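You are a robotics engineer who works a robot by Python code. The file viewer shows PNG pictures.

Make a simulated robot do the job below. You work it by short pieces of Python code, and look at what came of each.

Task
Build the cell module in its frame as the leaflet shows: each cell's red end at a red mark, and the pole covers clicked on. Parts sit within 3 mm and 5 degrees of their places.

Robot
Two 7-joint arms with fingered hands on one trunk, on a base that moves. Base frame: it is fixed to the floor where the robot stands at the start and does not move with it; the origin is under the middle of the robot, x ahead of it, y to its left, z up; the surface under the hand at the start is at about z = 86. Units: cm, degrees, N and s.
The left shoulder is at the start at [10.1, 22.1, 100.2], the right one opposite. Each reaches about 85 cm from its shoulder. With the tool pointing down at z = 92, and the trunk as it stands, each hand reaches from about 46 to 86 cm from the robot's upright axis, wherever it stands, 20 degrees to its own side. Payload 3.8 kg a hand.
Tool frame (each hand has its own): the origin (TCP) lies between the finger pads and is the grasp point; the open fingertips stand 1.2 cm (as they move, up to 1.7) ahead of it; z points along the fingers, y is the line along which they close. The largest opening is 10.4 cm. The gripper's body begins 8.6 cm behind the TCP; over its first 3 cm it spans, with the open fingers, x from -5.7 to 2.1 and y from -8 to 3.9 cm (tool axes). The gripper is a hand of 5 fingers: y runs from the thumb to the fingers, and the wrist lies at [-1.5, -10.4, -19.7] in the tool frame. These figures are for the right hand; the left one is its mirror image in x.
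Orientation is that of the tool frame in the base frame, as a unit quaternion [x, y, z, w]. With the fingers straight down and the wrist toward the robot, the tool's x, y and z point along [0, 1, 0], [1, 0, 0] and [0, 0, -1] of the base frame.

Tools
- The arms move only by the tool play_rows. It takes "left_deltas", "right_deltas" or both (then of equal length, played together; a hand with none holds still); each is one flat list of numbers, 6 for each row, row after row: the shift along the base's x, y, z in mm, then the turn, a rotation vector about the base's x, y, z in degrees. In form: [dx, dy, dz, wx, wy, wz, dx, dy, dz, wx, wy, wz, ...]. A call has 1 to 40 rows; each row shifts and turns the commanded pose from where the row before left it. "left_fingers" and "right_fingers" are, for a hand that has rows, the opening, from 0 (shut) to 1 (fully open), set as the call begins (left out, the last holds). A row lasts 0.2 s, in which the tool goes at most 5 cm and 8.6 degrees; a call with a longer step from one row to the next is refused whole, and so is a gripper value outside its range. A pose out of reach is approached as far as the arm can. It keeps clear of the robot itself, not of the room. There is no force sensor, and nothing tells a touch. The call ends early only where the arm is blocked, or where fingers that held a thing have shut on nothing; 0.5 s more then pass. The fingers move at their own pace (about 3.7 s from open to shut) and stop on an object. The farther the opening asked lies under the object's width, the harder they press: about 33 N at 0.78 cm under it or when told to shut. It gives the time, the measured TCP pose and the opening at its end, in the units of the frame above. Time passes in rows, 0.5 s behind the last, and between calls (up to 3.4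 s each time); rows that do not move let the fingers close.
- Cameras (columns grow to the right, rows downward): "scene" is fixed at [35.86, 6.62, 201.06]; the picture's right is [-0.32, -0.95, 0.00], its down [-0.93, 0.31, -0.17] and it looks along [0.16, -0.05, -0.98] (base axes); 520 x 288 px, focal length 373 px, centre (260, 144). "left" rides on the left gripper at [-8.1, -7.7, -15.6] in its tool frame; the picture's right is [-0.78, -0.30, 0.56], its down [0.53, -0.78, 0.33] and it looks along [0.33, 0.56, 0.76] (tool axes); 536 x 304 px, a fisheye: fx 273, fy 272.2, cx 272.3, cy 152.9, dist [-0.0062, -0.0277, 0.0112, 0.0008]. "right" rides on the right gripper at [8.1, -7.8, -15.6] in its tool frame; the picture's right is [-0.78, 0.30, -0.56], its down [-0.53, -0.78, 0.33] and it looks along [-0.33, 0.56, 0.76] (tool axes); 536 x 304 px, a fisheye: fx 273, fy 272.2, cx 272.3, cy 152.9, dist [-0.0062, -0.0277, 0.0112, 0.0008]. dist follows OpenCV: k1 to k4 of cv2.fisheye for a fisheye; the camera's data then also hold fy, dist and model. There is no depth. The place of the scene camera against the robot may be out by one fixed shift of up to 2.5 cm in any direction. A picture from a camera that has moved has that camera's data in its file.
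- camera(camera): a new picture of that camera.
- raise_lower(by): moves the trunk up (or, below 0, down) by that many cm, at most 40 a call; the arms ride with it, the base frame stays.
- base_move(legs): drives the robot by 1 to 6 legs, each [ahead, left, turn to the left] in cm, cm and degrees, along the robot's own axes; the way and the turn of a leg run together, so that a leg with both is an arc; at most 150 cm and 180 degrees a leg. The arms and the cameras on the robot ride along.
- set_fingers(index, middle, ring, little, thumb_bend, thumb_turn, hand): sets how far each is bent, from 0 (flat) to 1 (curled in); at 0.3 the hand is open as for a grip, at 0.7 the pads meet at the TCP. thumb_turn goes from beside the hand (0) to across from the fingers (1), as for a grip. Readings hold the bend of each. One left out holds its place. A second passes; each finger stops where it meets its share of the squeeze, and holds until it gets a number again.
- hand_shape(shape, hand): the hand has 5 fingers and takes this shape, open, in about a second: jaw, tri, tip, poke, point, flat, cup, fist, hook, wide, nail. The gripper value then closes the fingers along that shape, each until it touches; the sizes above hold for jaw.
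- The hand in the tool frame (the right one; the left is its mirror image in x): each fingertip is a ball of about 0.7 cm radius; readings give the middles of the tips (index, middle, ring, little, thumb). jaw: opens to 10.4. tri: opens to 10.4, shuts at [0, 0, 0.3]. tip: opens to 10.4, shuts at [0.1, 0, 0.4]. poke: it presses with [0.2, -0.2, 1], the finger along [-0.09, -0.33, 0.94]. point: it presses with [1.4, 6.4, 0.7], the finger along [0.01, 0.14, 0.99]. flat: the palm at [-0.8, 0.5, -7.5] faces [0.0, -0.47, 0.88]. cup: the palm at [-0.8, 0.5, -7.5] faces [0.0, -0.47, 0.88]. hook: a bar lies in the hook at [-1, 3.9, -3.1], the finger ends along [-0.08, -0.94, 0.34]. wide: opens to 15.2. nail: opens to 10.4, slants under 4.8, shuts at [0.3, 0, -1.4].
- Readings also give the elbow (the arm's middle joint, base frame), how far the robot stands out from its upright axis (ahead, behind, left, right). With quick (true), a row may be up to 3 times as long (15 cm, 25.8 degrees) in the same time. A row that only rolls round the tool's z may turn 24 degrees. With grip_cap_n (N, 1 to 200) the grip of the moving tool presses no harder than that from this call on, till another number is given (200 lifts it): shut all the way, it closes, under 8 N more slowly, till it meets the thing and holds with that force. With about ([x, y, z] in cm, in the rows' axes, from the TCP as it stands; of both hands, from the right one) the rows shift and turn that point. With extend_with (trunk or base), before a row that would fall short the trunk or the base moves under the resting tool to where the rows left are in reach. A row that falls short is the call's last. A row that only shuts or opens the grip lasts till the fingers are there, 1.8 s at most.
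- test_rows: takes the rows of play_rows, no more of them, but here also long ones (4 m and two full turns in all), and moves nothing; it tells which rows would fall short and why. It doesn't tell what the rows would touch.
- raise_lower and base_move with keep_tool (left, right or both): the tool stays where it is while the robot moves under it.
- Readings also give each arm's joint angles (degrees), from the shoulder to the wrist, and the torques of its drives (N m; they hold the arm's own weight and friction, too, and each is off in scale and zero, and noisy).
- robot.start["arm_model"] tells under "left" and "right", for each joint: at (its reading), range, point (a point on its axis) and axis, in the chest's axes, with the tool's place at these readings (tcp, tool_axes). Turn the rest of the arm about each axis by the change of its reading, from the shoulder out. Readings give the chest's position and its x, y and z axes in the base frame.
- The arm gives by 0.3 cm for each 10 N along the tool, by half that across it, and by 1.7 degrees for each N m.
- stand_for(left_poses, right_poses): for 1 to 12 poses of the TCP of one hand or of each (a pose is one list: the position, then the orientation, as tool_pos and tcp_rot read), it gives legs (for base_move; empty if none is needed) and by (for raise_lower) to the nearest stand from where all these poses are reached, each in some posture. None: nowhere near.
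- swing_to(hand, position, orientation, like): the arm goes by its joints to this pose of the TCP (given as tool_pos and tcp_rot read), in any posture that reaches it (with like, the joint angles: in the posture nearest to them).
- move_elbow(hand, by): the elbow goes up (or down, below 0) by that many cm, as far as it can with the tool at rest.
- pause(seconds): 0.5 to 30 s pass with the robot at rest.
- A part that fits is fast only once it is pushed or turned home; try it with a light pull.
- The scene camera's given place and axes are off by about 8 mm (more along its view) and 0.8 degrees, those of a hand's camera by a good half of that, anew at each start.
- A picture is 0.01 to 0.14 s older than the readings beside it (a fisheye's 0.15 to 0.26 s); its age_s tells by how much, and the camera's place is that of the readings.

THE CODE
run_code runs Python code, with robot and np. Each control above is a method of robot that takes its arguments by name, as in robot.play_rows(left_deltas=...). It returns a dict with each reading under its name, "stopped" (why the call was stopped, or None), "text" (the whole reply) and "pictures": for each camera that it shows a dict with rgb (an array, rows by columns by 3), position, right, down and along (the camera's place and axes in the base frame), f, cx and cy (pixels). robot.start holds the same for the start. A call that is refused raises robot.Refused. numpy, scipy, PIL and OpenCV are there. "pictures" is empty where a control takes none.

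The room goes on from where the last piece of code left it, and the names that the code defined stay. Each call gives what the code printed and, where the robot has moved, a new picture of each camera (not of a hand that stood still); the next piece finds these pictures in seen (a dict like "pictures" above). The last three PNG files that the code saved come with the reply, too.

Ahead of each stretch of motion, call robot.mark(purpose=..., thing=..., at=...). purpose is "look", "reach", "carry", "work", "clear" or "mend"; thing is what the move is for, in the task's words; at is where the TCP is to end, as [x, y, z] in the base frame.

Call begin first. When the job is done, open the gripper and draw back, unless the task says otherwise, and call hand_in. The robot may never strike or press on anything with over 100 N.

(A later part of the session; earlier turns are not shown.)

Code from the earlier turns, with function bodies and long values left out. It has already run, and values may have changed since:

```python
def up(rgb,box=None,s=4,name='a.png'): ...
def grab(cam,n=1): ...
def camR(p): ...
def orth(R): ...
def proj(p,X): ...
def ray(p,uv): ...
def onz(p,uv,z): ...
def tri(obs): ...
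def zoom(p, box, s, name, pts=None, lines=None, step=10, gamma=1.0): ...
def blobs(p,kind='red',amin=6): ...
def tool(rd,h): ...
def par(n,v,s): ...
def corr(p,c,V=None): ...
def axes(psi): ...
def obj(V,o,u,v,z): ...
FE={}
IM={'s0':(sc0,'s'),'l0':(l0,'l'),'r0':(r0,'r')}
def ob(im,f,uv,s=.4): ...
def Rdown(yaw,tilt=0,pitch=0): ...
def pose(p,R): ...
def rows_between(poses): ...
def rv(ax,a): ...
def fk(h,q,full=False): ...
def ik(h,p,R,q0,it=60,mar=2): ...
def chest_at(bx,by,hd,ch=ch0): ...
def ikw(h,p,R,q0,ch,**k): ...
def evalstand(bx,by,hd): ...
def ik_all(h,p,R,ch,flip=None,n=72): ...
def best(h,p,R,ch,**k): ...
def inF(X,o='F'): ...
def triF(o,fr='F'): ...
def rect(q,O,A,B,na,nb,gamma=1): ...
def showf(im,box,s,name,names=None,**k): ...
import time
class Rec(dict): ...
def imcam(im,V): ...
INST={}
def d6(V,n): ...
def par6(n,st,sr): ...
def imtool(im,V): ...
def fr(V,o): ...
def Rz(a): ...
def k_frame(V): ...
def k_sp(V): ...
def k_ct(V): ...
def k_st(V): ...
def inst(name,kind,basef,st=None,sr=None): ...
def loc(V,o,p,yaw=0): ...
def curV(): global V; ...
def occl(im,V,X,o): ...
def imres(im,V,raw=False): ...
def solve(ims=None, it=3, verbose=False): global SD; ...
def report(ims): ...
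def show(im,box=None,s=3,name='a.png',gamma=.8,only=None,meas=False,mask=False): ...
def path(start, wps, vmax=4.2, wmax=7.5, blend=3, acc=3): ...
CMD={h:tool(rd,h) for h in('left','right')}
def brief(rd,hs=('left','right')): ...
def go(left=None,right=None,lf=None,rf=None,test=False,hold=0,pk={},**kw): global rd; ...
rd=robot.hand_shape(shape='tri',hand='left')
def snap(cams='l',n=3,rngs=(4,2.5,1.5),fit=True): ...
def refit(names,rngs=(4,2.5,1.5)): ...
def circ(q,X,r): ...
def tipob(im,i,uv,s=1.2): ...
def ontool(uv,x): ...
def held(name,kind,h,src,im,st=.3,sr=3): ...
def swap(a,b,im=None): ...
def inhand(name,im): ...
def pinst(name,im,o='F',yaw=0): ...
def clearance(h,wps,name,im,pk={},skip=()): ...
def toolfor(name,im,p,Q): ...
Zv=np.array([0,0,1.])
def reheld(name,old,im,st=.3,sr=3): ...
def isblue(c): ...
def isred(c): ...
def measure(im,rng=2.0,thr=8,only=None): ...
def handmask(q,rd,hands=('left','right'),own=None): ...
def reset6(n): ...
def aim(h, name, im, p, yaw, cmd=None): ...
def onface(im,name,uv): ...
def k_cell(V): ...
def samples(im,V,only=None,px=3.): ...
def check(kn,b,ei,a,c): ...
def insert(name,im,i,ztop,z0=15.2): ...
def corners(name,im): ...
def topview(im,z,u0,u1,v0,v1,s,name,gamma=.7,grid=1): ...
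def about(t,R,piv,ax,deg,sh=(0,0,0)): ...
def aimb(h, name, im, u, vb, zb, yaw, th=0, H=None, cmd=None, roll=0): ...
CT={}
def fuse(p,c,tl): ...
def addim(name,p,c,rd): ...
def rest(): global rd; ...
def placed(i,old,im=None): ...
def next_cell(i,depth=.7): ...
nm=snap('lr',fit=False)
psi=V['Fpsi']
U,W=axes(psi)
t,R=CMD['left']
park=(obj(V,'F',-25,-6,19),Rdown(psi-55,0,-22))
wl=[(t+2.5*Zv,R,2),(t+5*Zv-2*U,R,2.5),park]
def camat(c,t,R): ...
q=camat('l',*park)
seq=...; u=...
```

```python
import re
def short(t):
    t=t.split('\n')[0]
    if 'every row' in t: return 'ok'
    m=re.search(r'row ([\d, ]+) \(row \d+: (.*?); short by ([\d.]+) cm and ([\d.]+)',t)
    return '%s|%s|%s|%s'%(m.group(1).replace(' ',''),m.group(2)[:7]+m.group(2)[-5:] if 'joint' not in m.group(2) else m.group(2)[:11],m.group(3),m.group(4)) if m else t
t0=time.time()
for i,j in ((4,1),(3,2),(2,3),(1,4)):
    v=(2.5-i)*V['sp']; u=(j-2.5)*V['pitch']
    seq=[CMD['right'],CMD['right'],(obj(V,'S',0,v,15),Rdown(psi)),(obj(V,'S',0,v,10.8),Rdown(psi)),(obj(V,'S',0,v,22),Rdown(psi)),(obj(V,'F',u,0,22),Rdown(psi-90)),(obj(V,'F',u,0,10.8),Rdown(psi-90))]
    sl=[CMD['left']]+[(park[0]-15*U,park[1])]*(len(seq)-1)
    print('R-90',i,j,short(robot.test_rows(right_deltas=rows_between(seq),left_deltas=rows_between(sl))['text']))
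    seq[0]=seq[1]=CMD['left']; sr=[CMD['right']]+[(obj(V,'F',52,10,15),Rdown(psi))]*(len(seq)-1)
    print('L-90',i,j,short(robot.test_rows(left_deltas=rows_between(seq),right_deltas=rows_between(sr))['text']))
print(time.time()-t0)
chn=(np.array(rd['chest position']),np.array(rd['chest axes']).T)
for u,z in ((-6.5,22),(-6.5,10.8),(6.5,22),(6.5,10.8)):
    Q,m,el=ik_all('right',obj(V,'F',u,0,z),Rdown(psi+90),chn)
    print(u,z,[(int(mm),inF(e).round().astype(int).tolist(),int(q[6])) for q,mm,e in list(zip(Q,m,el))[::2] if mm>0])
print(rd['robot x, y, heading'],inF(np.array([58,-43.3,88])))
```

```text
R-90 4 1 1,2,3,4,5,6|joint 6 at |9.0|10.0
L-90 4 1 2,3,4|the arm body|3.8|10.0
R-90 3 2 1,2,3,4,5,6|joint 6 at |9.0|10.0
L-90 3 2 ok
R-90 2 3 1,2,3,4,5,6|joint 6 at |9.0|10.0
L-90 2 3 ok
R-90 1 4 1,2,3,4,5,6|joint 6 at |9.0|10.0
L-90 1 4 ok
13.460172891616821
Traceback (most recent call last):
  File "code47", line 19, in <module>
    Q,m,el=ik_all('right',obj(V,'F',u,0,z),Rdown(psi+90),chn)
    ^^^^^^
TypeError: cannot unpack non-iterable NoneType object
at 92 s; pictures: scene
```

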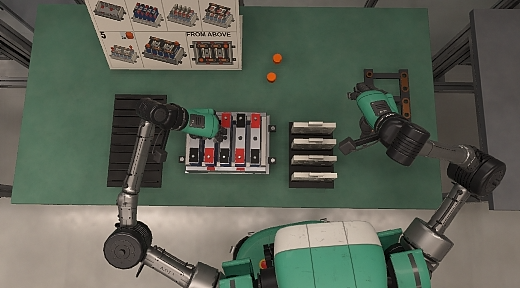

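```python
bx,by,bh=7.5,-0.95,-9.0
print(inF(np.array([bx,by,86])),inF(np.array([58,-43.3,88])),inF(FE['capA'](V)),inF(FE['capB'](V)),inF(obj(V,'S',0,0,0)))
BUS=np.array([58,-43.3,88.7])
T2={'s4':(obj(V,'S',0,-7.2,10.8),0),'s4u':(obj(V,'S',0,-7.2,20),0),'s1':(obj(V,'S',0,7.2,10.8),0),'g1u':(obj(V,'F',-6.5,0,22),-90),'g4u':(obj(V,'F',6.5,0,22),-90),'g1':(obj(V,'F',-6.5,0,10.8),-90),
'bus':(BUS,0),'busu':(BUS+[0,0,6],0),'busp':(obj(V,'F',0,0,14),-90),'capB':(FE['capB'](V)-[0,0,.7],0),'cp1':(obj(V,'F',-8.6,-5.6,13),0),'cp2':(obj(V,'F',8.6,5.6,13),0)}
out=[]
for u in (26.7,30,34,38,42):
  for v in (-50,-52,-54):
    for hd in (11,0,-10,-20):
        b=obj(V,'F',u,v,0); ch=chest_at(b[0],b[1],psi+hd)
        m={n:round(best('left',p,Rdown(psi+y),ch,n=36)[0]) for n,(p,y) in T2.items()}
        out.append((min(m.values()),u,v,hd,m))
for o in sorted(out,key=lambda o:-o[0])[:14]: print(o)
```

```text
[ 27.11860006 -47.81152878  -0.07837477] [49.62938599 14.13229268  1.92162523] [13.20418984 21.50884363  1.79534222] [15.00137553 27.77327675  1.79534222] [25.50493192 -3.00622211  0.        ]
(9, 26.7, -52, -10, {'s4': 9, 's4u': 12, 's1': 27, 'g1u': 10, 'g4u': 20, 'g1': 20, 'bus': 13, 'busu': 9, 'busp': 21, 'capB': 42, 'cp1': 17, 'cp2': 28})
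(7, 26.7, -50, -10, {'s4': 7, 's4u': 10, 's1': 27, 'g1u': 10, 'g4u': 19, 'g1': 20, 'bus': 15, 'busu': 13, 'busp': 21, 'capB': 48, 'cp1': 15, 'cp2': 24})
(7, 30, -54, -10, {'s4': 8, 's4u': 16, 's1': 26, 'g1u': 7, 'g4u': 17, 'g1': 18, 'bus': 19, 'busu': 16, 'busp': 19, 'capB': 34, 'cp1': 24, 'cp2': 32})
(6, 30, -52, -10, {'s4': 6, 's4u': 16, 's1': 25, 'g1u': 7, 'g4u': 17, 'g1': 19, 'bus': 21, 'busu': 19, 'busp': 19, 'capB': 43, 'cp1': 21, 'cp2': 28})
(6, 34, -50, 0, {'s4': 6, 's4u': 14, 's1': 28, 'g1u': 6, 'g4u': 16, 'g1': 17, 'bus': 14, 'busu': 12, 'busp': 20, 'capB': 36, 'cp1': 26, 'cp2': 32})
(5, 26.7, -54, -20, {'s4': 5, 's4u': 18, 's1': 25, 'g1u': 9, 'g4u': 18, 'g1': 18, 'bus': 31, 'busu': 29, 'busp': 22, 'capB': 48, 'cp1': 19, 'cp2': 26})
(4, 34, -52, 0, {'s4': 9, 's4u': 13, 's1': 29, 'g1u': 4, 'g4u': 15, 'g1': 17, 'bus': 11, 'busu': 8, 'busp': 19, 'capB': 25, 'cp1': 29, 'cp2': 31})
(3, 30, -50, -10, {'s4': 3, 's4u': 16, 's1': 23, 'g1u': 8, 'g4u': 16, 'g1': 19, 'bus': 23, 'busu': 21, 'busp': 19, 'capB': 50, 'cp1': 19, 'cp2': 24})
(3, 34, -54, -10, {'s4': 5, 's4u': 18, 's1': 28, 'g1u': 3, 'g4u': 13, 'g1': 15, 'bus': 28, 'busu': 26, 'busp': 17, 'capB': 35, 'cp1': 30, 'cp2': 34})
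(2, 26.7, -52, -20, {'s4': 2, 's4u': 16, 's1': 23, 'g1u': 9, 'g4u': 18, 'g1': 19, 'bus': 33, 'busu': 30, 'busp': 21, 'capB': 47, 'cp1': 16, 'cp2': 22})
(2, 26.7, -54, -10, {'s4': 12, 's4u': 14, 's1': 28, 'g1u': 9, 'g4u': 20, 'g1': 20, 'bus': 9, 'busu': 2, 'busp': 21, 'capB': 33, 'cp1': 20, 'cp2': 32})
(2, 34, -52, -10, {'s4': 2, 's4u': 16, 's1': 26, 'g1u': 4, 'g4u': 14, 'g1': 16, 'bus': 30, 'busu': 29, 'busp': 17, 'capB': 44, 'cp1': 27, 'cp2': 30})
(1, 30, -54, -20, {'s4': 1, 's4u': 15, 's1': 24, 'g1u': 5, 'g4u': 16, 'g1': 16, 'bus': 36, 'busu': 34, 'busp': 19, 'capB': 47, 'cp1': 20, 'cp2': 26})
(1, 34, -54, 0, {'s4': 12, 's4u': 14, 's1': 30, 'g1u': 1, 'g4u': 14, 'g1': 16, 'bus': 7, 'busu': 3, 'busp': 18, 'capB': 9, 'cp1': 32, 'cp2': 30})
at 92 s; pictures: none, as the robot has not moved
```

```python
def virt(u,v,hd):
    b=obj(V,'F',u,v,0)*[1,1,0]; D=Rz(bh-(psi+hd))
    return lambda p,R:(D@(np.array(p)-b)+[bx,by,0],D@R)
for st in ((27,-53.5,-10),(28,-55,-12)):
    f=virt(*st); t,R=CMD['left']; s0=[(t,R),(t+5*Zv,R)]
    for i,j in ((4,1),(1,4)):
        v=(2.5-i)*V['sp']; u=(j-2.5)*V['pitch']
        seq=s0+[f(*x) for x in [(obj(V,'S',0,v,15),Rdown(psi)),(obj(V,'S',0,v,10.8),Rdown(psi)),(obj(V,'S',0,v,22),Rdown(psi)),(obj(V,'F',u,0,22.5),Rdown(psi-90)),(obj(V,'F',u,0,21),Rdown(psi-90,6)),(obj(V,'F',u,0,21),Rdown(psi-90,-6)),(obj(V,'F',u,0,10.8),Rdown(psi-90))]]
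        print(st,i,j,short(robot.test_rows(left_deltas=rows_between(seq))['text']))
    seq=s0+[f(*x) for x in [(BUS+10*Zv,Rdown(psi)),(BUS,Rdown(psi)),(BUS+5*Zv,Rdown(psi)),(obj(V,'F',0,0,17),Rdown(psi-90)),(obj(V,'F',0,0,12),Rdown(psi-90)),(FE['capB'](V),Rdown(psi)),(obj(V,'F',-8.6,-5.6,12),Rdown(psi))]]
    print(st,'bus',short(robot.test_rows(left_deltas=rows_between(seq))['text']))
```

```text
(27, -53.5, -10) 4 1 ok
(27, -53.5, -10) 1 4 ok
(27, -53.5, -10) bus ok
(28, -55, -12) 4 1 ok
(28, -55, -12) 1 4 ok
(28, -55, -12) bus ok
at 92 s; pictures: scene
```

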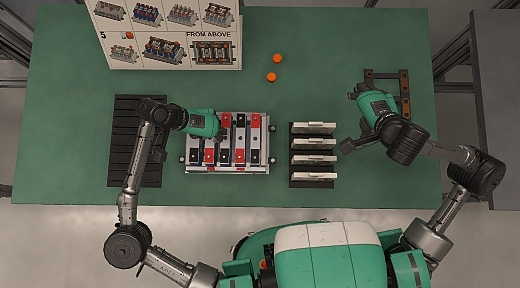

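```python
t,R=CMD['left']
robot.mark(purpose="clear",thing="cell",at=[float(x) for x in t+5.5*Zv])
go(left=[(t+5.5*Zv,R,2.5)],lf=.21,grip_cap_n=15,pk=dict(blend=1.5))
nm=snap('lrs')
for i in range(1,6): pinst('P%d'%i,nm[0],'F',90 if i%2 else -90)
g=obj(V,'S',0,-1.5*V['sp'],V['sh']+1.62)
robot.mark(purpose="reach",thing="spacer",at=[float(x) for x in g])
before={h:tool(rd,h) for h in CMD}
rd=robot.base_move(legs=[[-6.3,-0.2,-22]]); print(rd['stopped'],rd['robot x, y, heading'])
for h in CMD:
    t,R=tool(rd,h); CMD[h]=(np.r_[t[:2],CMD[h][0][2]],R)
brief(rd)
nm=snap('lrs',rngs=(6,4,2.5,1.5))
go(left=[(g+4.5*Zv,Rdown(psi)),(g+2.6*Zv,Rdown(psi),2)],pk=dict(blend=2,wmax=8))
nm=snap('l'); print(inF(imtool(nm[0],V)[0],'S'),-1.5*V['sp'])
show(nm[0],(160,40,460,304),4,'a.png',meas=True)
```

```text
4 rows t 94.2 stopped None chest [13.68, -2.14, 101.47]
left F [-4.44 -0.11 15.53] yaw -90.02 err [-0.13 -0.25  0.1 ] [-0.04 -0.11  0.12] w 2.28 tri
   tips [[-0.87, 1.73, 0.36], [0.92, 1.83, 0.43], [2.5, -0.69, -5.55], [3.63, -0.8, -6.09], [-0.01, -1.83, 0.31]] bend [0.62, 0.62, 0.95, 0.96, 0.61, 1.0]
   q [129.6, 51.8, -85.2, 76.6, 135.2, -100.2, -62.3] tq [13.56, -2.52, 6.98, -0.89, 0.6, 0.31, -0.06] elbow [42.89, 36.84, 107.93]
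["left joints allow a turn about the tool's z of: [30.0, -220.0]"]
l33 frame:15/0.37 P2:62/0.24 P4:84/0.25 P1:53/0.26 P3:48/0.23 P5:29/0.28 S1:70/0.28 S2:67/0.19 S3:76/0.23 S4:48/0.15 [ 0.   -0.02  0.07  0.09  0.03  0.03]
r33 frame:3/0.03 P2:22/0.19 P4:49/0.34 P1:10/0.27 P3:58/0.28 P5:64/0.19 S1:78/0.14 S2:76/0.15 S3:83/0.25 S4:83/0.20 [ 0.08  0.04  0.01 -0.03 -0.04 -0.02]
s33 frame:3/0.37 P2:9/0.30 P4:11/0.26 P1:4/0.33 P3:11/0.27 P5:11/0.33 S1:25/0.28 S2:23/0.23 S3:29/0.36 S4:36/0.30 
P1 in F [-8.61  0.06  9.5 ] rot [ 0.16  0.08 -0.14] sd [0.01 0.01 0.02 0.21 0.11 0.09] | tool [ 0.34 -4.27  6.04]
P2 in F [-4.3   0.02  9.46] rot [0.01 0.27 0.08] sd [0.01 0.01 0.02 0.18 0.16 0.12] | tool [0.3  0.03 6.12]
P3 in F [0.02 0.   9.49] rot [ 0.11  0.22 -0.46] sd [0.   0.   0.01 0.09 0.05 0.04] | tool [0.28 4.36 6.14]
P4 in F [4.32 0.01 9.49] rot [-0.09 -0.11 -0.43] sd [0.01 0.01 0.01 0.16 0.08 0.07] | tool [0.29 8.66 6.19]
P5 in F [ 8.53 -0.08  9.5 ] rot [0.31 0.12 0.21] sd [0.01 0.01 0.01 0.16 0.05 0.04] | tool [ 0.2  12.86  6.23]
None [1.24, 0.9, -31.5]
t 95.9 stopped None chest [7.01, -2.47, 101.51]
left F [16.08  2.41 15.36] yaw -112.28 err [ 0.    0.   -0.07] [0. 0. 0.] w 2.29 tri
   tips [[-0.87, 1.73, 0.36], [0.92, 1.83, 0.43], [2.5, -0.69, -5.55], [3.63, -0.8, -6.09], [-0.01, -1.83, 0.31]] bend [0.62, 0.62, 0.95, 0.96, 0.61, 1.0]
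   q [129.6, 51.7, -85.2, 76.4, 135.2, -100.3, -62.4] tq [14.74, -1.56, 7.36, -0.98, 0.78, 0.16, 0.0] elbow [48.61, 22.83, 107.66]
right F [ 51.25 -10.39  27.97] yaw -11.17 err [ 0.    0.   -0.03] [0. 0. 0.] w 10.39 jaw
   tips [[0.64, 5.78, 0.23], [-1.06, 5.93, 0.5], [-2.83, 5.9, -0.01], [-4.3, 5.67, -1.9], [-0.03, -5.93, 0.2]] bend [0.3, 0.3, 0.3, 0.3, 0.3, 0.97]
   q [134.4, 42.1, -58.3, 102.8, -93.4, 115.1, -122.4] tq [11.17, -2.06, 4.86, -2.31, -0.6, -0.16, -0.09] elbow [6.61, -49.06, 111.72]
l34 P4:36/0.20 P3:7/0.23 P5:41/0.16 S1:23/0.24 S2:90/0.40 S3:97/0.25 S4:99/0.25 [-0.15 -0.08  0.14  0.01  0.01 -0.1 ]
r34 S1:76/0.19 S2:78/0.13 S3:73/0.16 S4:57/0.19 [-0.23  0.02  0.18  0.11 -0.09  0.04]
s34 frame:1/1.74 P4:9/0.28 P1:4/0.16 P5:12/0.30 S1:17/0.29 S2:31/0.24 S3:33/0.40 S4:37/0.26 
17 rows t 99.6 stopped None chest [6.73, -2.54, 101.5]
left F [ 25.57 -10.36  13.38] yaw -0.01 err [ 0.08 -0.11 -0.04] [0.   0.   0.06] w 2.29 tri
   tips [[-0.87, 1.73, 0.36], [0.92, 1.83, 0.43], [2.5, -0.69, -5.55], [3.63, -0.8, -6.09], [-0.01, -1.83, 0.31]] bend [0.62, 0.62, 0.95, 0.96, 0.61, 1.0]
   q [151.4, 48.4, -91.7, 130.5, 94.1, -96.3, 91.0] tq [9.35, -1.76, 5.75, -4.47, -0.76, -0.14, -0.11] elbow [44.97, 23.15, 114.86]
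["left joints allow a turn about the tool's z of: [230.0, -100.0]"]
l35 S1:101/0.29 S2:82/0.26 S3:72/0.27 S4:77/0.28 [ 0.13  0.    0.08  0.1  -0.05 -0.02]
[ 0.04632427 -7.25265267 13.48224085] -7.198210702575178
at 100 s; pictures: scene, right, left, a.png
```

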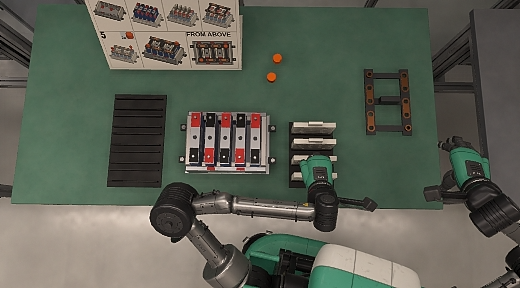

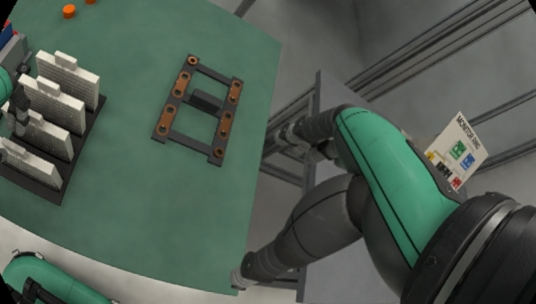

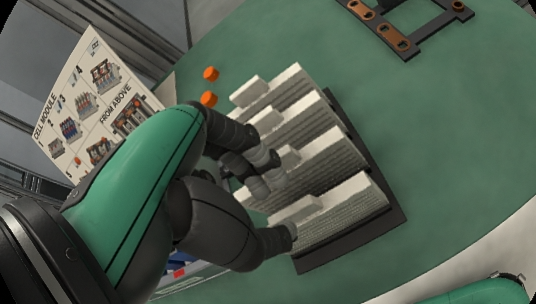

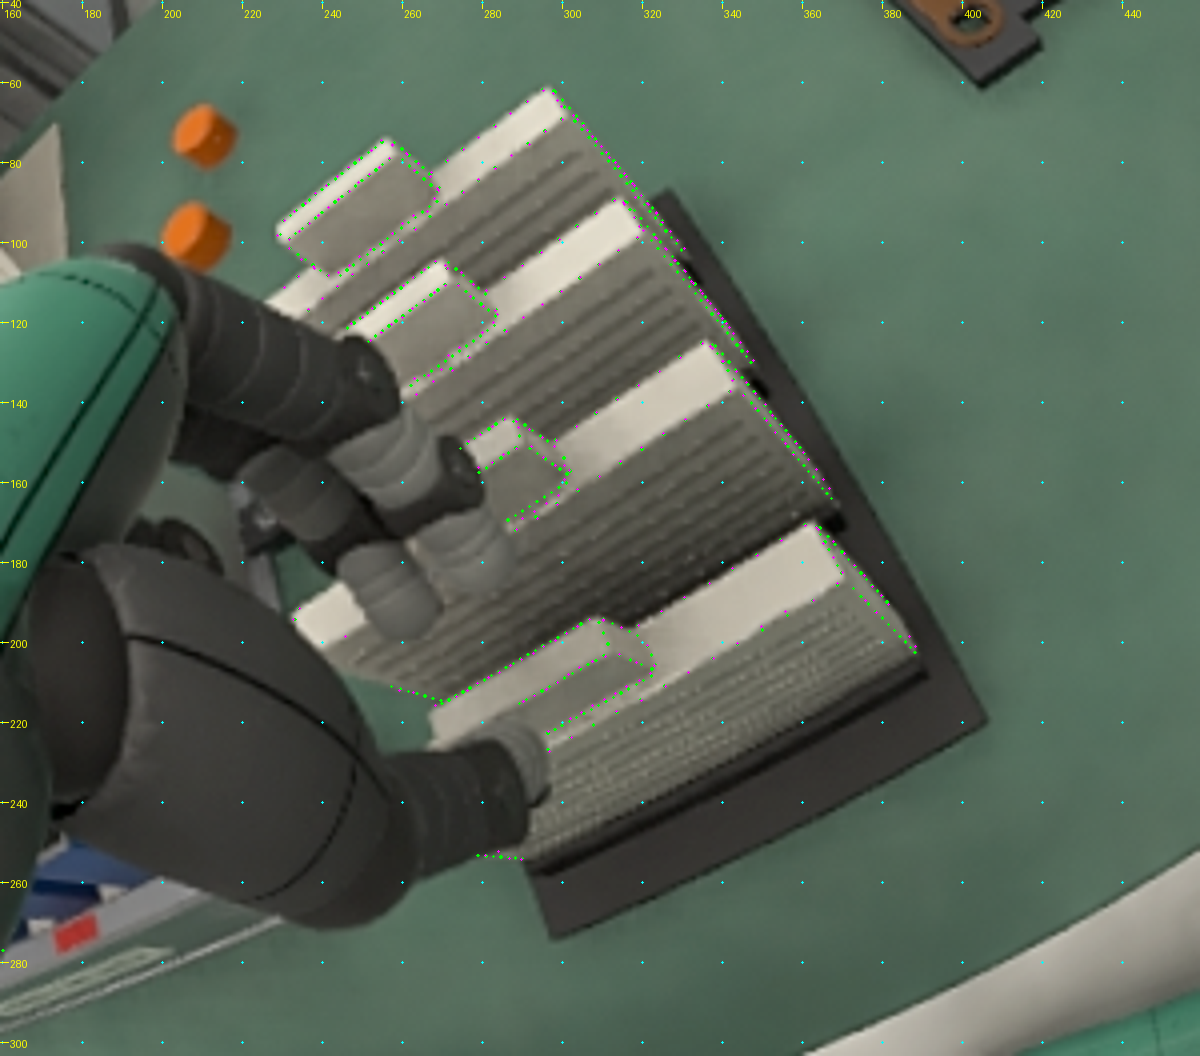

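```python
t,R=CMD['left']
go(left=[(t-2.65*Zv,R,1.3)],lf=.17,pk=dict(blend=1.2))
go(left=[],lf=0,grip_cap_n=12)
nm=snap('lr',fit=False); held('G4',k_sp,'left','S4',nm[0]); refit(nm); pinst('G4',nm[0],'S')
show(nm[0],(200,100,420,290),6,'a.png',meas=True); zoom(IM[nm[1]][0],(0,40,110,210),7,'b.png')
```

```text
4 rows t 100.9 stopped None chest [6.8, -2.6, 101.6]
left F [ 25.37 -10.32  10.81] yaw 0.03 err [-0.12 -0.09  0.03] [-0.09  0.07  0.06] w 1.66 tri
   tips [[-0.9, 1.6, 0.38], [0.91, 1.62, 0.43], [2.5, -0.69, -5.55], [3.69, -0.82, -6.15], [0.0, -1.57, 0.31]] bend [0.63, 0.63, 0.95, 0.96, 0.64, 1.0]
   q [149.9, 49.2, -94.4, 133.8, 91.0, -94.1, 93.4] tq [8.68, -1.49, 5.65, -3.76, -0.75, -0.04, 0.0] elbow [45.74, 23.59, 114.53]
["left joints allow a turn about the tool's z of: [240.0, -100.0]"]
1 rows t 102.2 stopped None chest [6.77, -2.58, 101.6]
left F [ 25.39 -10.34  10.78] yaw 0.03 err [-0.1  -0.11  0.  ] [-0.09  0.07  0.06] w 0.3 tri
   tips [[-0.89, 0.85, 0.42], [0.91, 0.74, 0.5], [2.58, -0.68, -5.99], [3.69, -0.76, -6.65], [0.01, -1.1, 0.28]] bend [0.68, 0.69, 0.98, 0.99, 0.68, 1.0]
   q [149.9, 49.2, -94.5, 133.9, 91.0, -94.0, 93.5] tq [9.11, -1.33, 5.54, -4.2, -0.86, -0.08, -0.07] elbow [45.7, 23.37, 114.25]
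["left joints allow a turn about the tool's z of: [240.0, -100.0]"]
l36 S1:106/0.28 S2:94/0.32 S3:70/0.32 G4:50/0.21 [-0.03 -0.02 -0.05  0.05 -0.09  0.1 ]
r36 frame:1/0.21 S1:78/0.19 S2:79/0.17 S3:44/0.11 G4:42/0.18 [ 0.01  0.02  0.01  0.02  0.03 -0.02]
G4 in S [ 0.02 -7.34  9.15] rot [ 0.08 -0.11  0.2 ] sd [0.02 0.03 0.08 0.32 0.25 0.19] | tool [-0.02 -0.03  1.61]
at 102 s; pictures: scene, left, a.png, b.png
```

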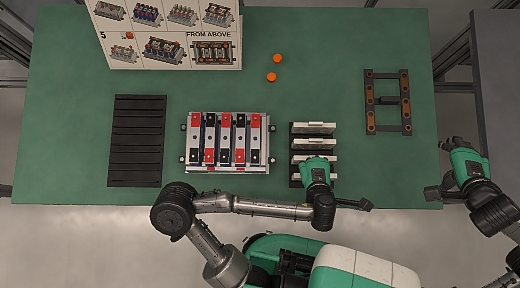

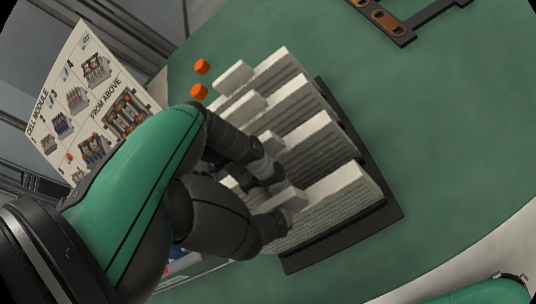

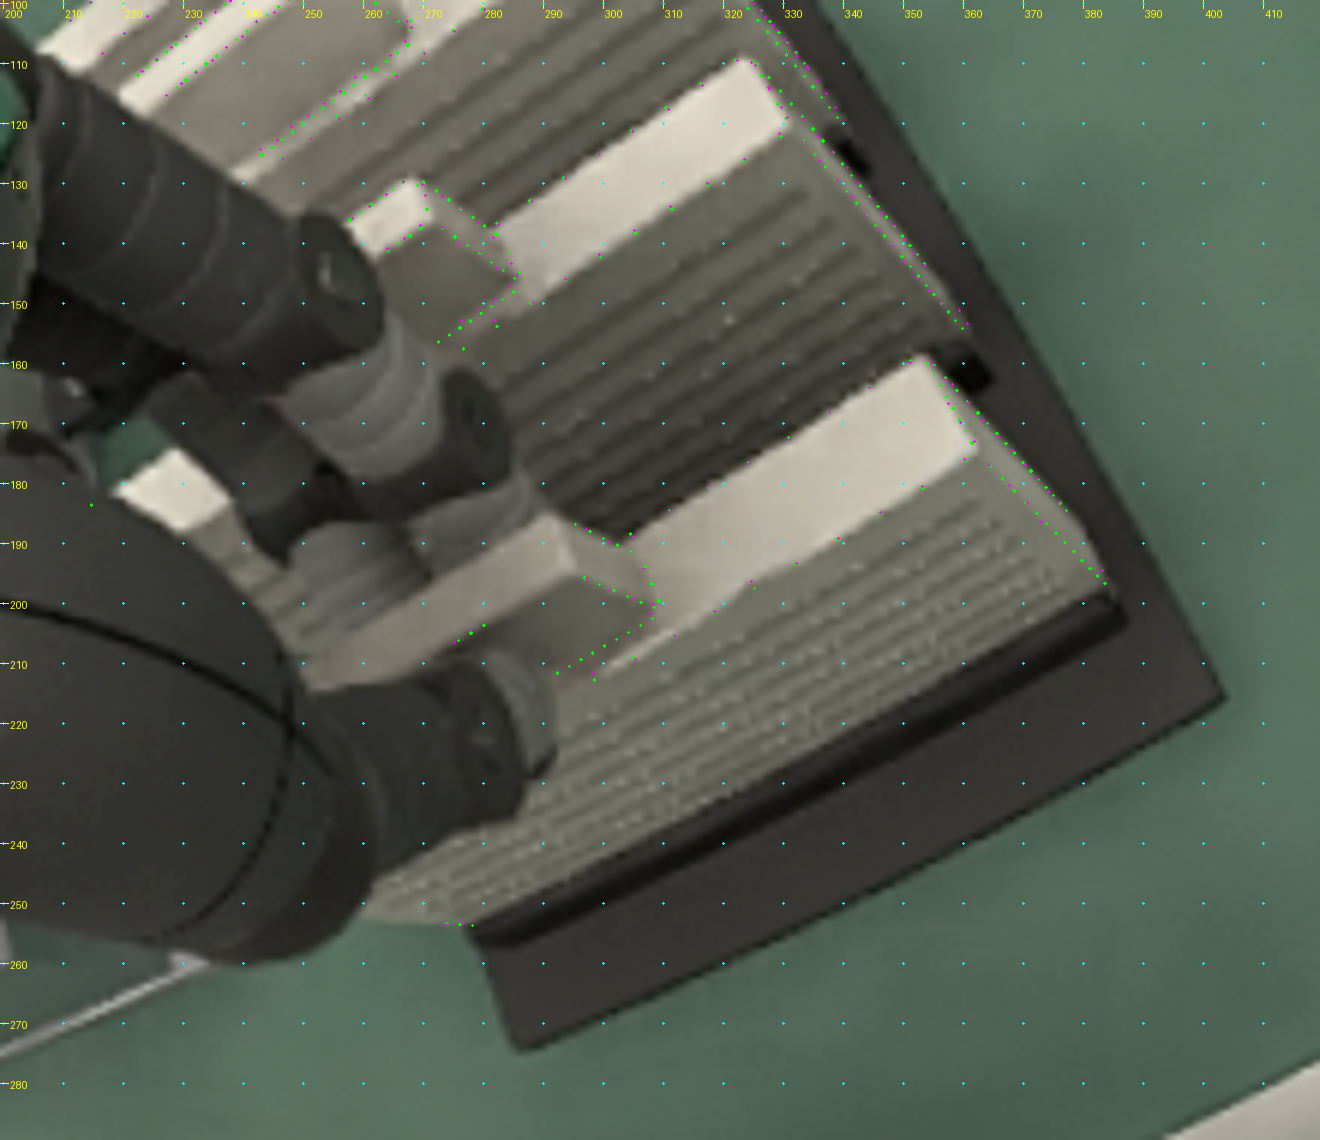

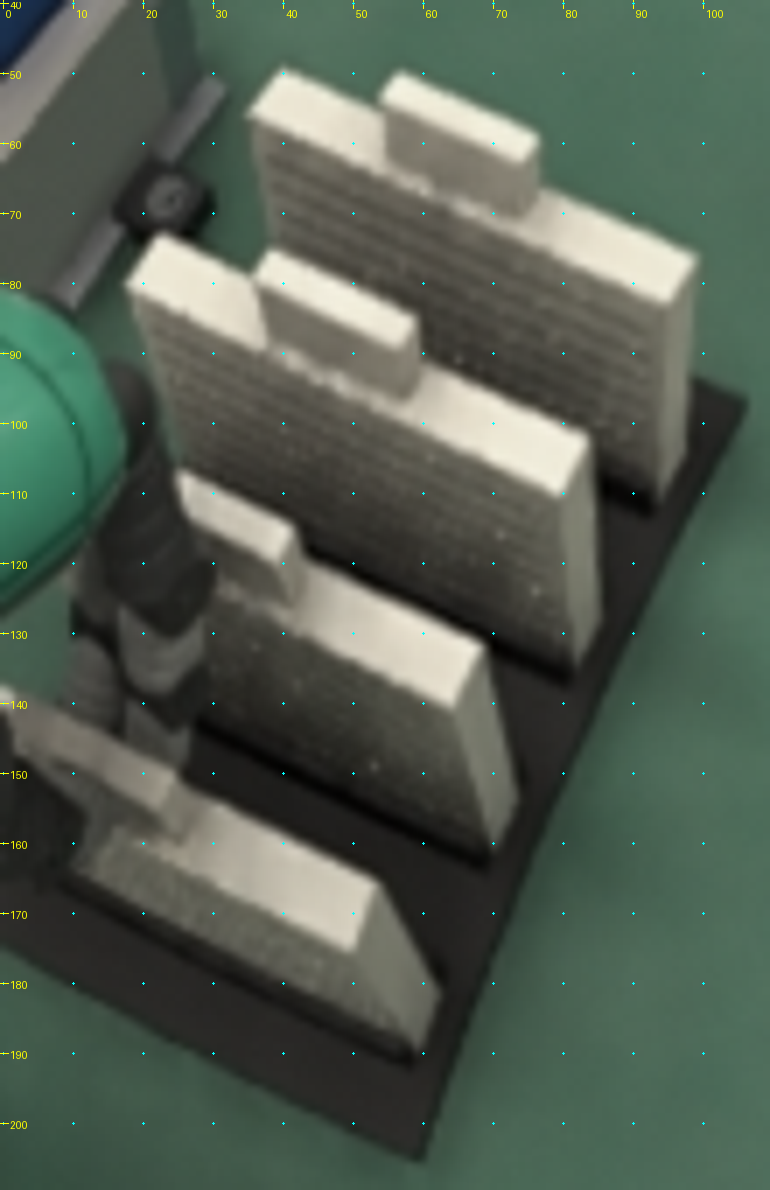

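```python
HS=V['sh']-V['flz']
def gap(j,v):
    out=[]
    for i,s in ((j,1),(j+1,-1)):
        p,Q=INST[PN[i]][1](V,'l1'); sg=1 if i%2 else -1
        out.append(inF(p+Q@np.array([sg*v,-sg*s*V['cw'],0]))[0])
    return np.array(out)
PN={i:'P%d'%i for i in range(1,6)}
for j in range(1,5): print(j,gap(j,-6).round(2),gap(j,6).round(2))
def scorn(name,im):
    p,Q=INST[name][1](V,im)
    for sx in (1,-1): print(name,'near' if sx>0 else 'far',[inF(p+Q@np.array([sx*V['sl'],sy*V['sw'],-HS])).round(2).tolist() for sy in(-1,1)])
def carry_sp(name,im,j,v0):
    p0,R0=CMD['left']; u=gap(j,0).mean(); hv=aimb('left',name,im,u,.1,10.7,-90,4,H=HS)
    wps=[(p0+2*Zv,R0,1.2),(p0+9*Zv,R0,3),(p0+11.8*Zv-4*U,Rdown(psi-10),3),(hv[0]+1.7*Zv,hv[1],3.2),(*hv,1.)]
    clearance('left',wps,name,im,pk=dict(wmax=7,blend=2))
    robot.mark(purpose="carry",thing="spacer",at=[float(x) for x in obj(V,'F',u,0,10.8)])
    go(left=wps,pk=dict(wmax=7,blend=2),hold=1)
carry_sp('G4',nm[0],1,-10)
nm=snap('ls',fit=False); reheld('G4b','G4',nm[0],.15,2); refit(nm,(5,3,2,1.5)); pinst('G4b',nm[0],'F',-90); scorn('G4b',nm[0]); print(V['sH'])
show(nm[0],(200,100,440,304),6,'a.png',meas=True); show(nm[1],(170,90,280,180),9,'b.png',meas=True)
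```

```text
1 [-7.25 -5.66] [-7.22 -5.68]
2 [-2.92 -1.4 ] [-2.94 -1.3 ]
3 [1.34 2.91] [1.44 2.99]
4 [5.65 7.18] [5.74 7.13]
clear st:-0.8 st:-0.6 st:-0.1 st:1.8 S3:3.5 S3:3.3 S3:3.5 S3:3.8 P5:3.7 P5:2.0 P5:1.6 P5:1.6 P5:1.6 P5:1.5 P4:1.5 P4:1.5 P3:1.4 P2:1.5 P2:1.2 P2:1.0 P2:0.9 P2:0.7
22 rows t 107.0 stopped None chest [6.78, -2.57, 101.61]
left F [-6.38 -0.74 20.98] yaw -90.07 err [-0.04 -0.14 -0.05] [0.16 0.08 0.14] w 0.18 tri
   tips [[-0.8, 0.78, 0.36], [0.91, 0.74, 0.5], [2.44, -0.35, -6.5], [3.64, -0.57, -6.99], [0.18, -1.0, 0.29]] bend [0.68, 0.69, 1.0, 1.0, 0.68, 1.0]
   q [137.7, 75.0, -78.2, 73.0, 124.8, -114.0, -61.4] tq [8.95, -5.36, 5.79, 0.47, 0.43, 0.46, -0.01] elbow [43.29, 33.29, 105.92]
["left joints allow a turn about the tool's z of: [0.0, -130.0]"]
l37 frame:14/0.50 P2:16/0.26 P4:91/0.22 P1:48/0.28 P3:25/0.24 P5:47/0.30 S1:63/0.25 S2:59/0.18 S3:65/0.19 G4b:83/0.25 [ 0.07 -0.06  0.07  0.01 -0.01 -0.21]
s37 frame:3/0.37 P2:12/0.43 P4:11/0.27 P1:1/0.32 P3:12/0.26 P5:11/0.34 S1:25/0.25 S2:29/0.22 S3:31/0.40 G4b:20/0.20 
G4b in F [-6.4  -0.57 19.4 ] rot [ 3.7   2.1  -0.02] sd [0.02 0.03 0.07 0.26 0.17 0.15] | tool [ 0.02 -0.07  1.66]
G4b near [[-7.42, -5.99, 10.34], [-6.03, -5.99, 10.28]]
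G4b far [[-7.4, 5.97, 11.11], [-6.01, 5.97, 11.06]]
8.606813071155159
at 107 s; pictures: scene, left, a.png, b.png
```

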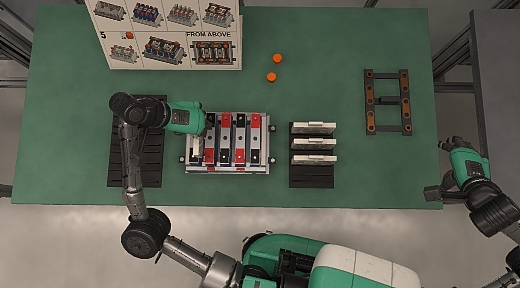

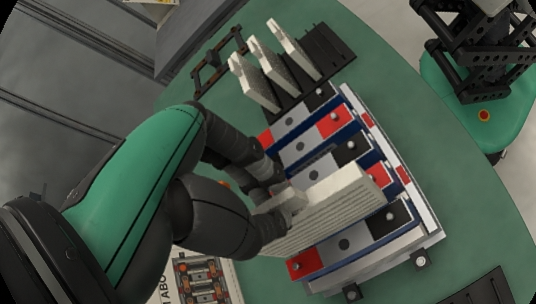

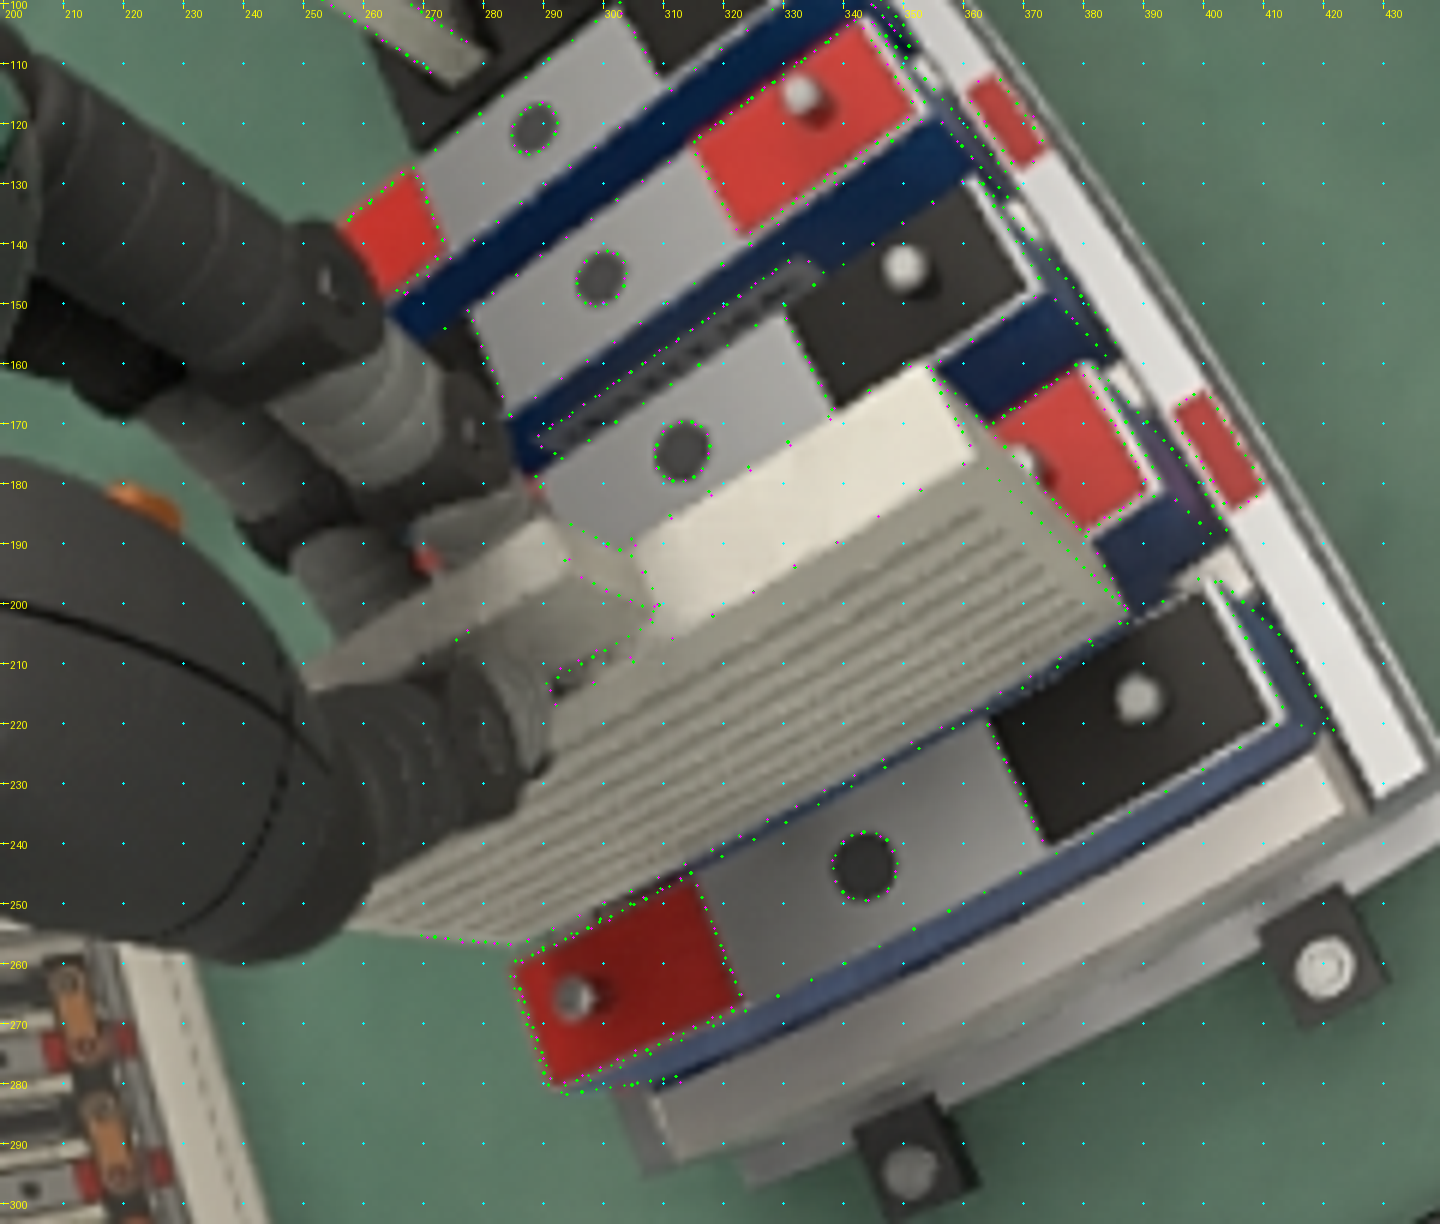

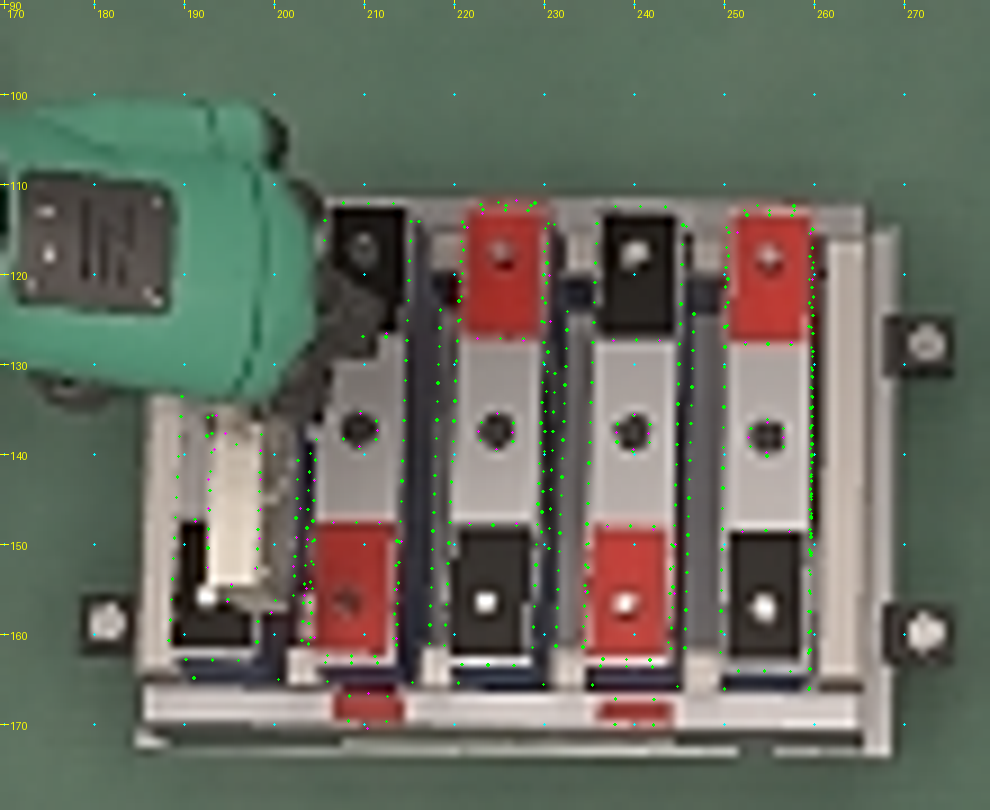

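```python
def enter_sp(name,im,j):
    a,b=gap(j,-6).mean(),gap(j,6).mean(); u=(a+b)/2; yaw=-90-np.degrees((b-a)/12)
    seq=[(.1,10.4,4,.3),(.15,9.6,4,.4),(.2,8.7,3.5,.5),(.2,6.2,3,.9)]
    go(left=[(*aimb('left',name,im,u,vb,zb,yaw,th,H=HS),s) for vb,zb,th,s in seq[:NS]],pk=dict(blend=1.,wmax=1.8))
NS=3
enter_sp('G4b',nm[0],1)
nm=snap('ls',fit=False); reheld('G4c','G4b',nm[0],.15,2); refit(nm,(5,3,2,1.5)); pinst('G4c',nm[0],'F',-90); scorn('G4c',nm[0])
show(nm[0],(200,100,440,304),5,'a.png',meas=True)
```

```text
6 rows t 108.5 stopped None chest [6.78, -2.57, 101.61]
left F [-6.39 -0.51 18.96] yaw -90.15 err [ 0.07 -0.16 -0.08] [0.38 0.09 0.14] w 0.18 tri
   tips [[-0.8, 0.78, 0.36], [0.91, 0.74, 0.5], [2.44, -0.35, -6.5], [3.64, -0.57, -6.99], [0.18, -1.0, 0.29]] bend [0.68, 0.69, 1.0, 1.0, 0.68, 1.0]
   q [134.8, 77.8, -78.3, 75.2, 126.6, -111.0, -62.9] tq [9.02, -5.16, 6.43, 0.48, 0.63, 0.43, -0.08] elbow [42.87, 34.43, 104.64]
["left joints allow a turn about the tool's z of: [10.0, -130.0]"]
l38 frame:9/0.37 P2:19/0.20 P4:88/0.23 P1:51/0.14 P3:27/0.17 P5:42/0.29 S1:65/0.25 S2:57/0.20 S3:60/0.23 G4c:64/0.39 [-0.02 -0.01  0.19 -0.02  0.05  0.05]
s38 frame:3/0.48 P2:12/0.31 P4:11/0.27 P1:3/0.32 P3:11/0.23 P5:12/0.31 S1:25/0.26 S2:29/0.21 S3:30/0.38 G4c:20/0.28 
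G4c in F [-6.39 -0.34 17.53] rot [3.53 0.54 0.03] sd [0.02 0.03 0.06 0.29 0.17 0.2 ] | tool [ 0.02 -0.06  1.65]
G4c near [[-7.17, -5.78, 8.46], [-5.77, -5.78, 8.45]]
G4c far [[-7.17, 6.18, 9.2], [-5.78, 6.19, 9.18]]
at 109 s; pictures: scene, left, a.png
```

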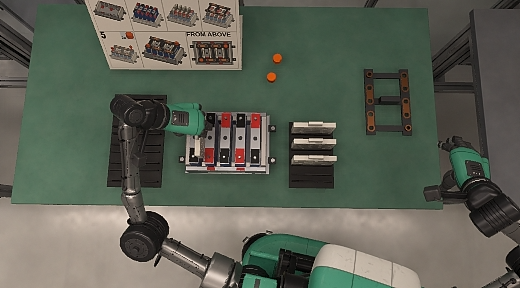

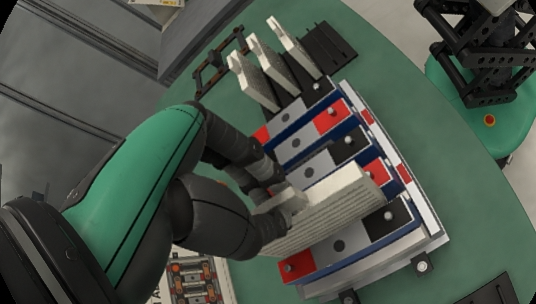

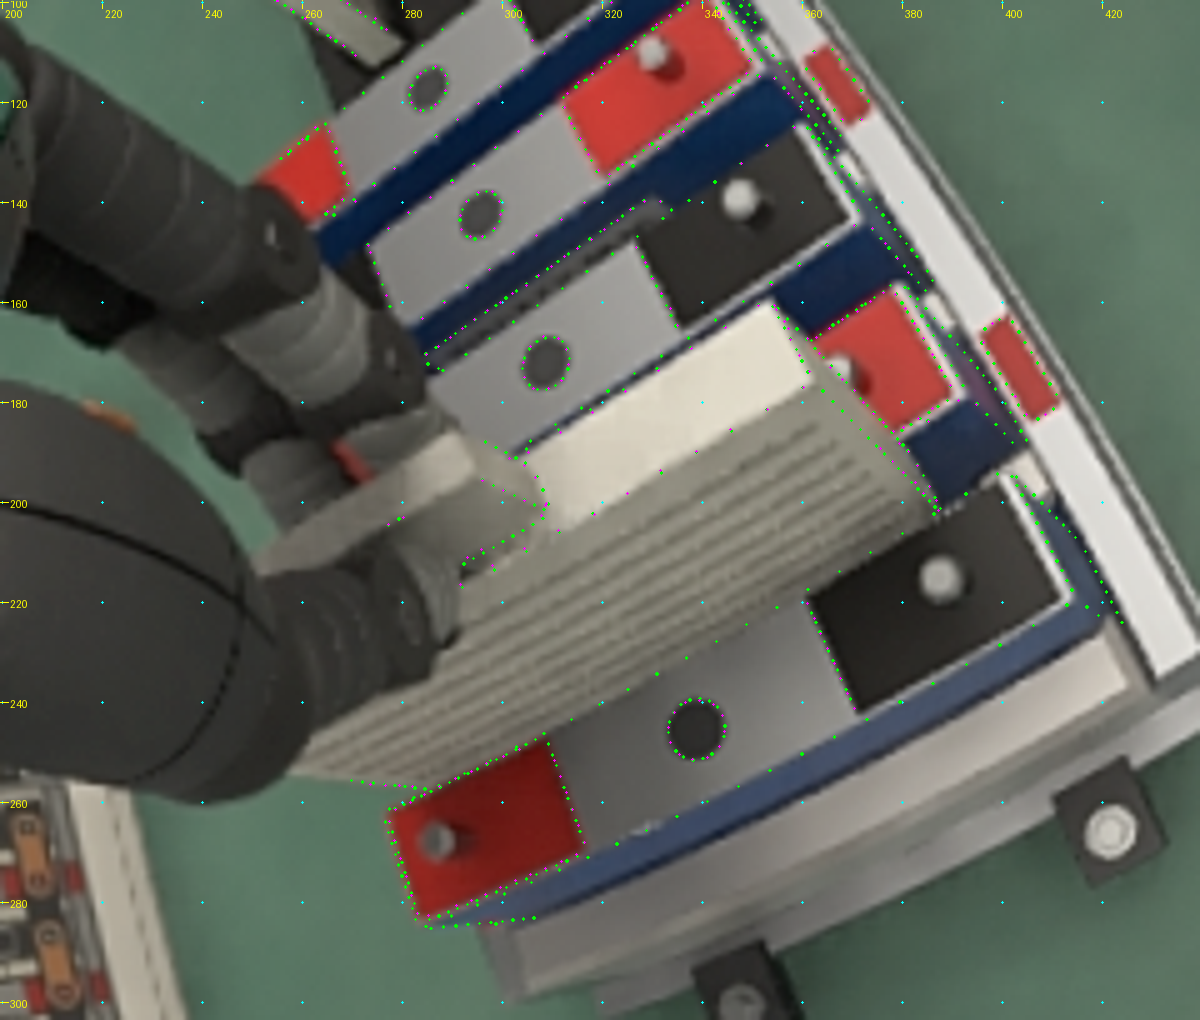

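```python
def ribs_sp(name,im,j,roll=.3):
    a,b=gap(j,-6).mean(),gap(j,6).mean(); u=(a+b)/2; yaw=-90-np.degrees((b-a)/12)
    seq=[(.2,5.9,3,1.2),(.18,5.05,3,.6),(-.08,4.9,3,.3),(-.08,4.3,1.2,.5),(-.02,3.5,0,.7)]
    go(left=[(*aimb('left',name,im,u,vb,zb,yaw,th,H=HS,roll=roll),s) for vb,zb,th,s in seq],pk=dict(blend=1.,wmax=1.8))
ribs_sp('G4c',nm[0],1)
nm=snap('ls',fit=False); reheld('G4d','G4c',nm[0],.15,2); refit(nm,(5,3,2,1.5)); pinst('G4d',nm[0],'F',-90); scorn('G4d',nm[0])
show(nm[0],(200,100,440,304),5,'a.png',meas=True)
```

```text
9 rows t 110.6 stopped None chest [6.78, -2.57, 101.61]
left F [-6.49 -0.04 13.74] yaw -89.96 err [-0.02 -0.1   0.  ] [-0.01  0.12  0.26] w 0.18 tri
   tips [[-0.8, 0.78, 0.36], [0.91, 0.74, 0.5], [2.44, -0.35, -6.5], [3.64, -0.57, -6.99], [0.18, -1.0, 0.29]] bend [0.68, 0.69, 1.0, 1.0, 0.68, 1.0]
   q [128.3, 80.8, -80.2, 78.1, 127.6, -107.2, -65.5] tq [8.82, -3.96, 7.26, 0.14, 0.69, 0.19, -0.03] elbow [42.27, 35.03, 103.3]
["left joints allow a turn about the tool's z of: [20.0, -140.0]"]
l39 frame:18/0.32 P2:44/0.14 P4:87/0.24 P1:44/0.34 P3:39/0.24 P5:42/0.21 S1:63/0.26 S2:66/0.25 S3:57/0.25 G4d:48/0.25 [ 0.01 -0.01  0.16 -0.02 -0.24  0.01]
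s39 frame:2/0.74 P2:7/0.43 P4:11/0.27 P1:4/0.37 P3:11/0.22 P5:12/0.31 S1:25/0.26 S2:29/0.21 S3:30/0.38 G4d:12/0.24 
G4d in F [-6.48 -0.02 12.22] rot [-0.23  1.84  0.33] sd [0.02 0.03 0.06 0.77 0.31 0.31] | tool [ 0.03 -0.11  1.66]
G4d near [[-7.42, -6.06, 3.55], [-6.03, -6.05, 3.5]]
G4d far [[-7.49, 5.93, 3.5], [-6.1, 5.94, 3.45]]
at 111 s; pictures: scene, left, a.png
```

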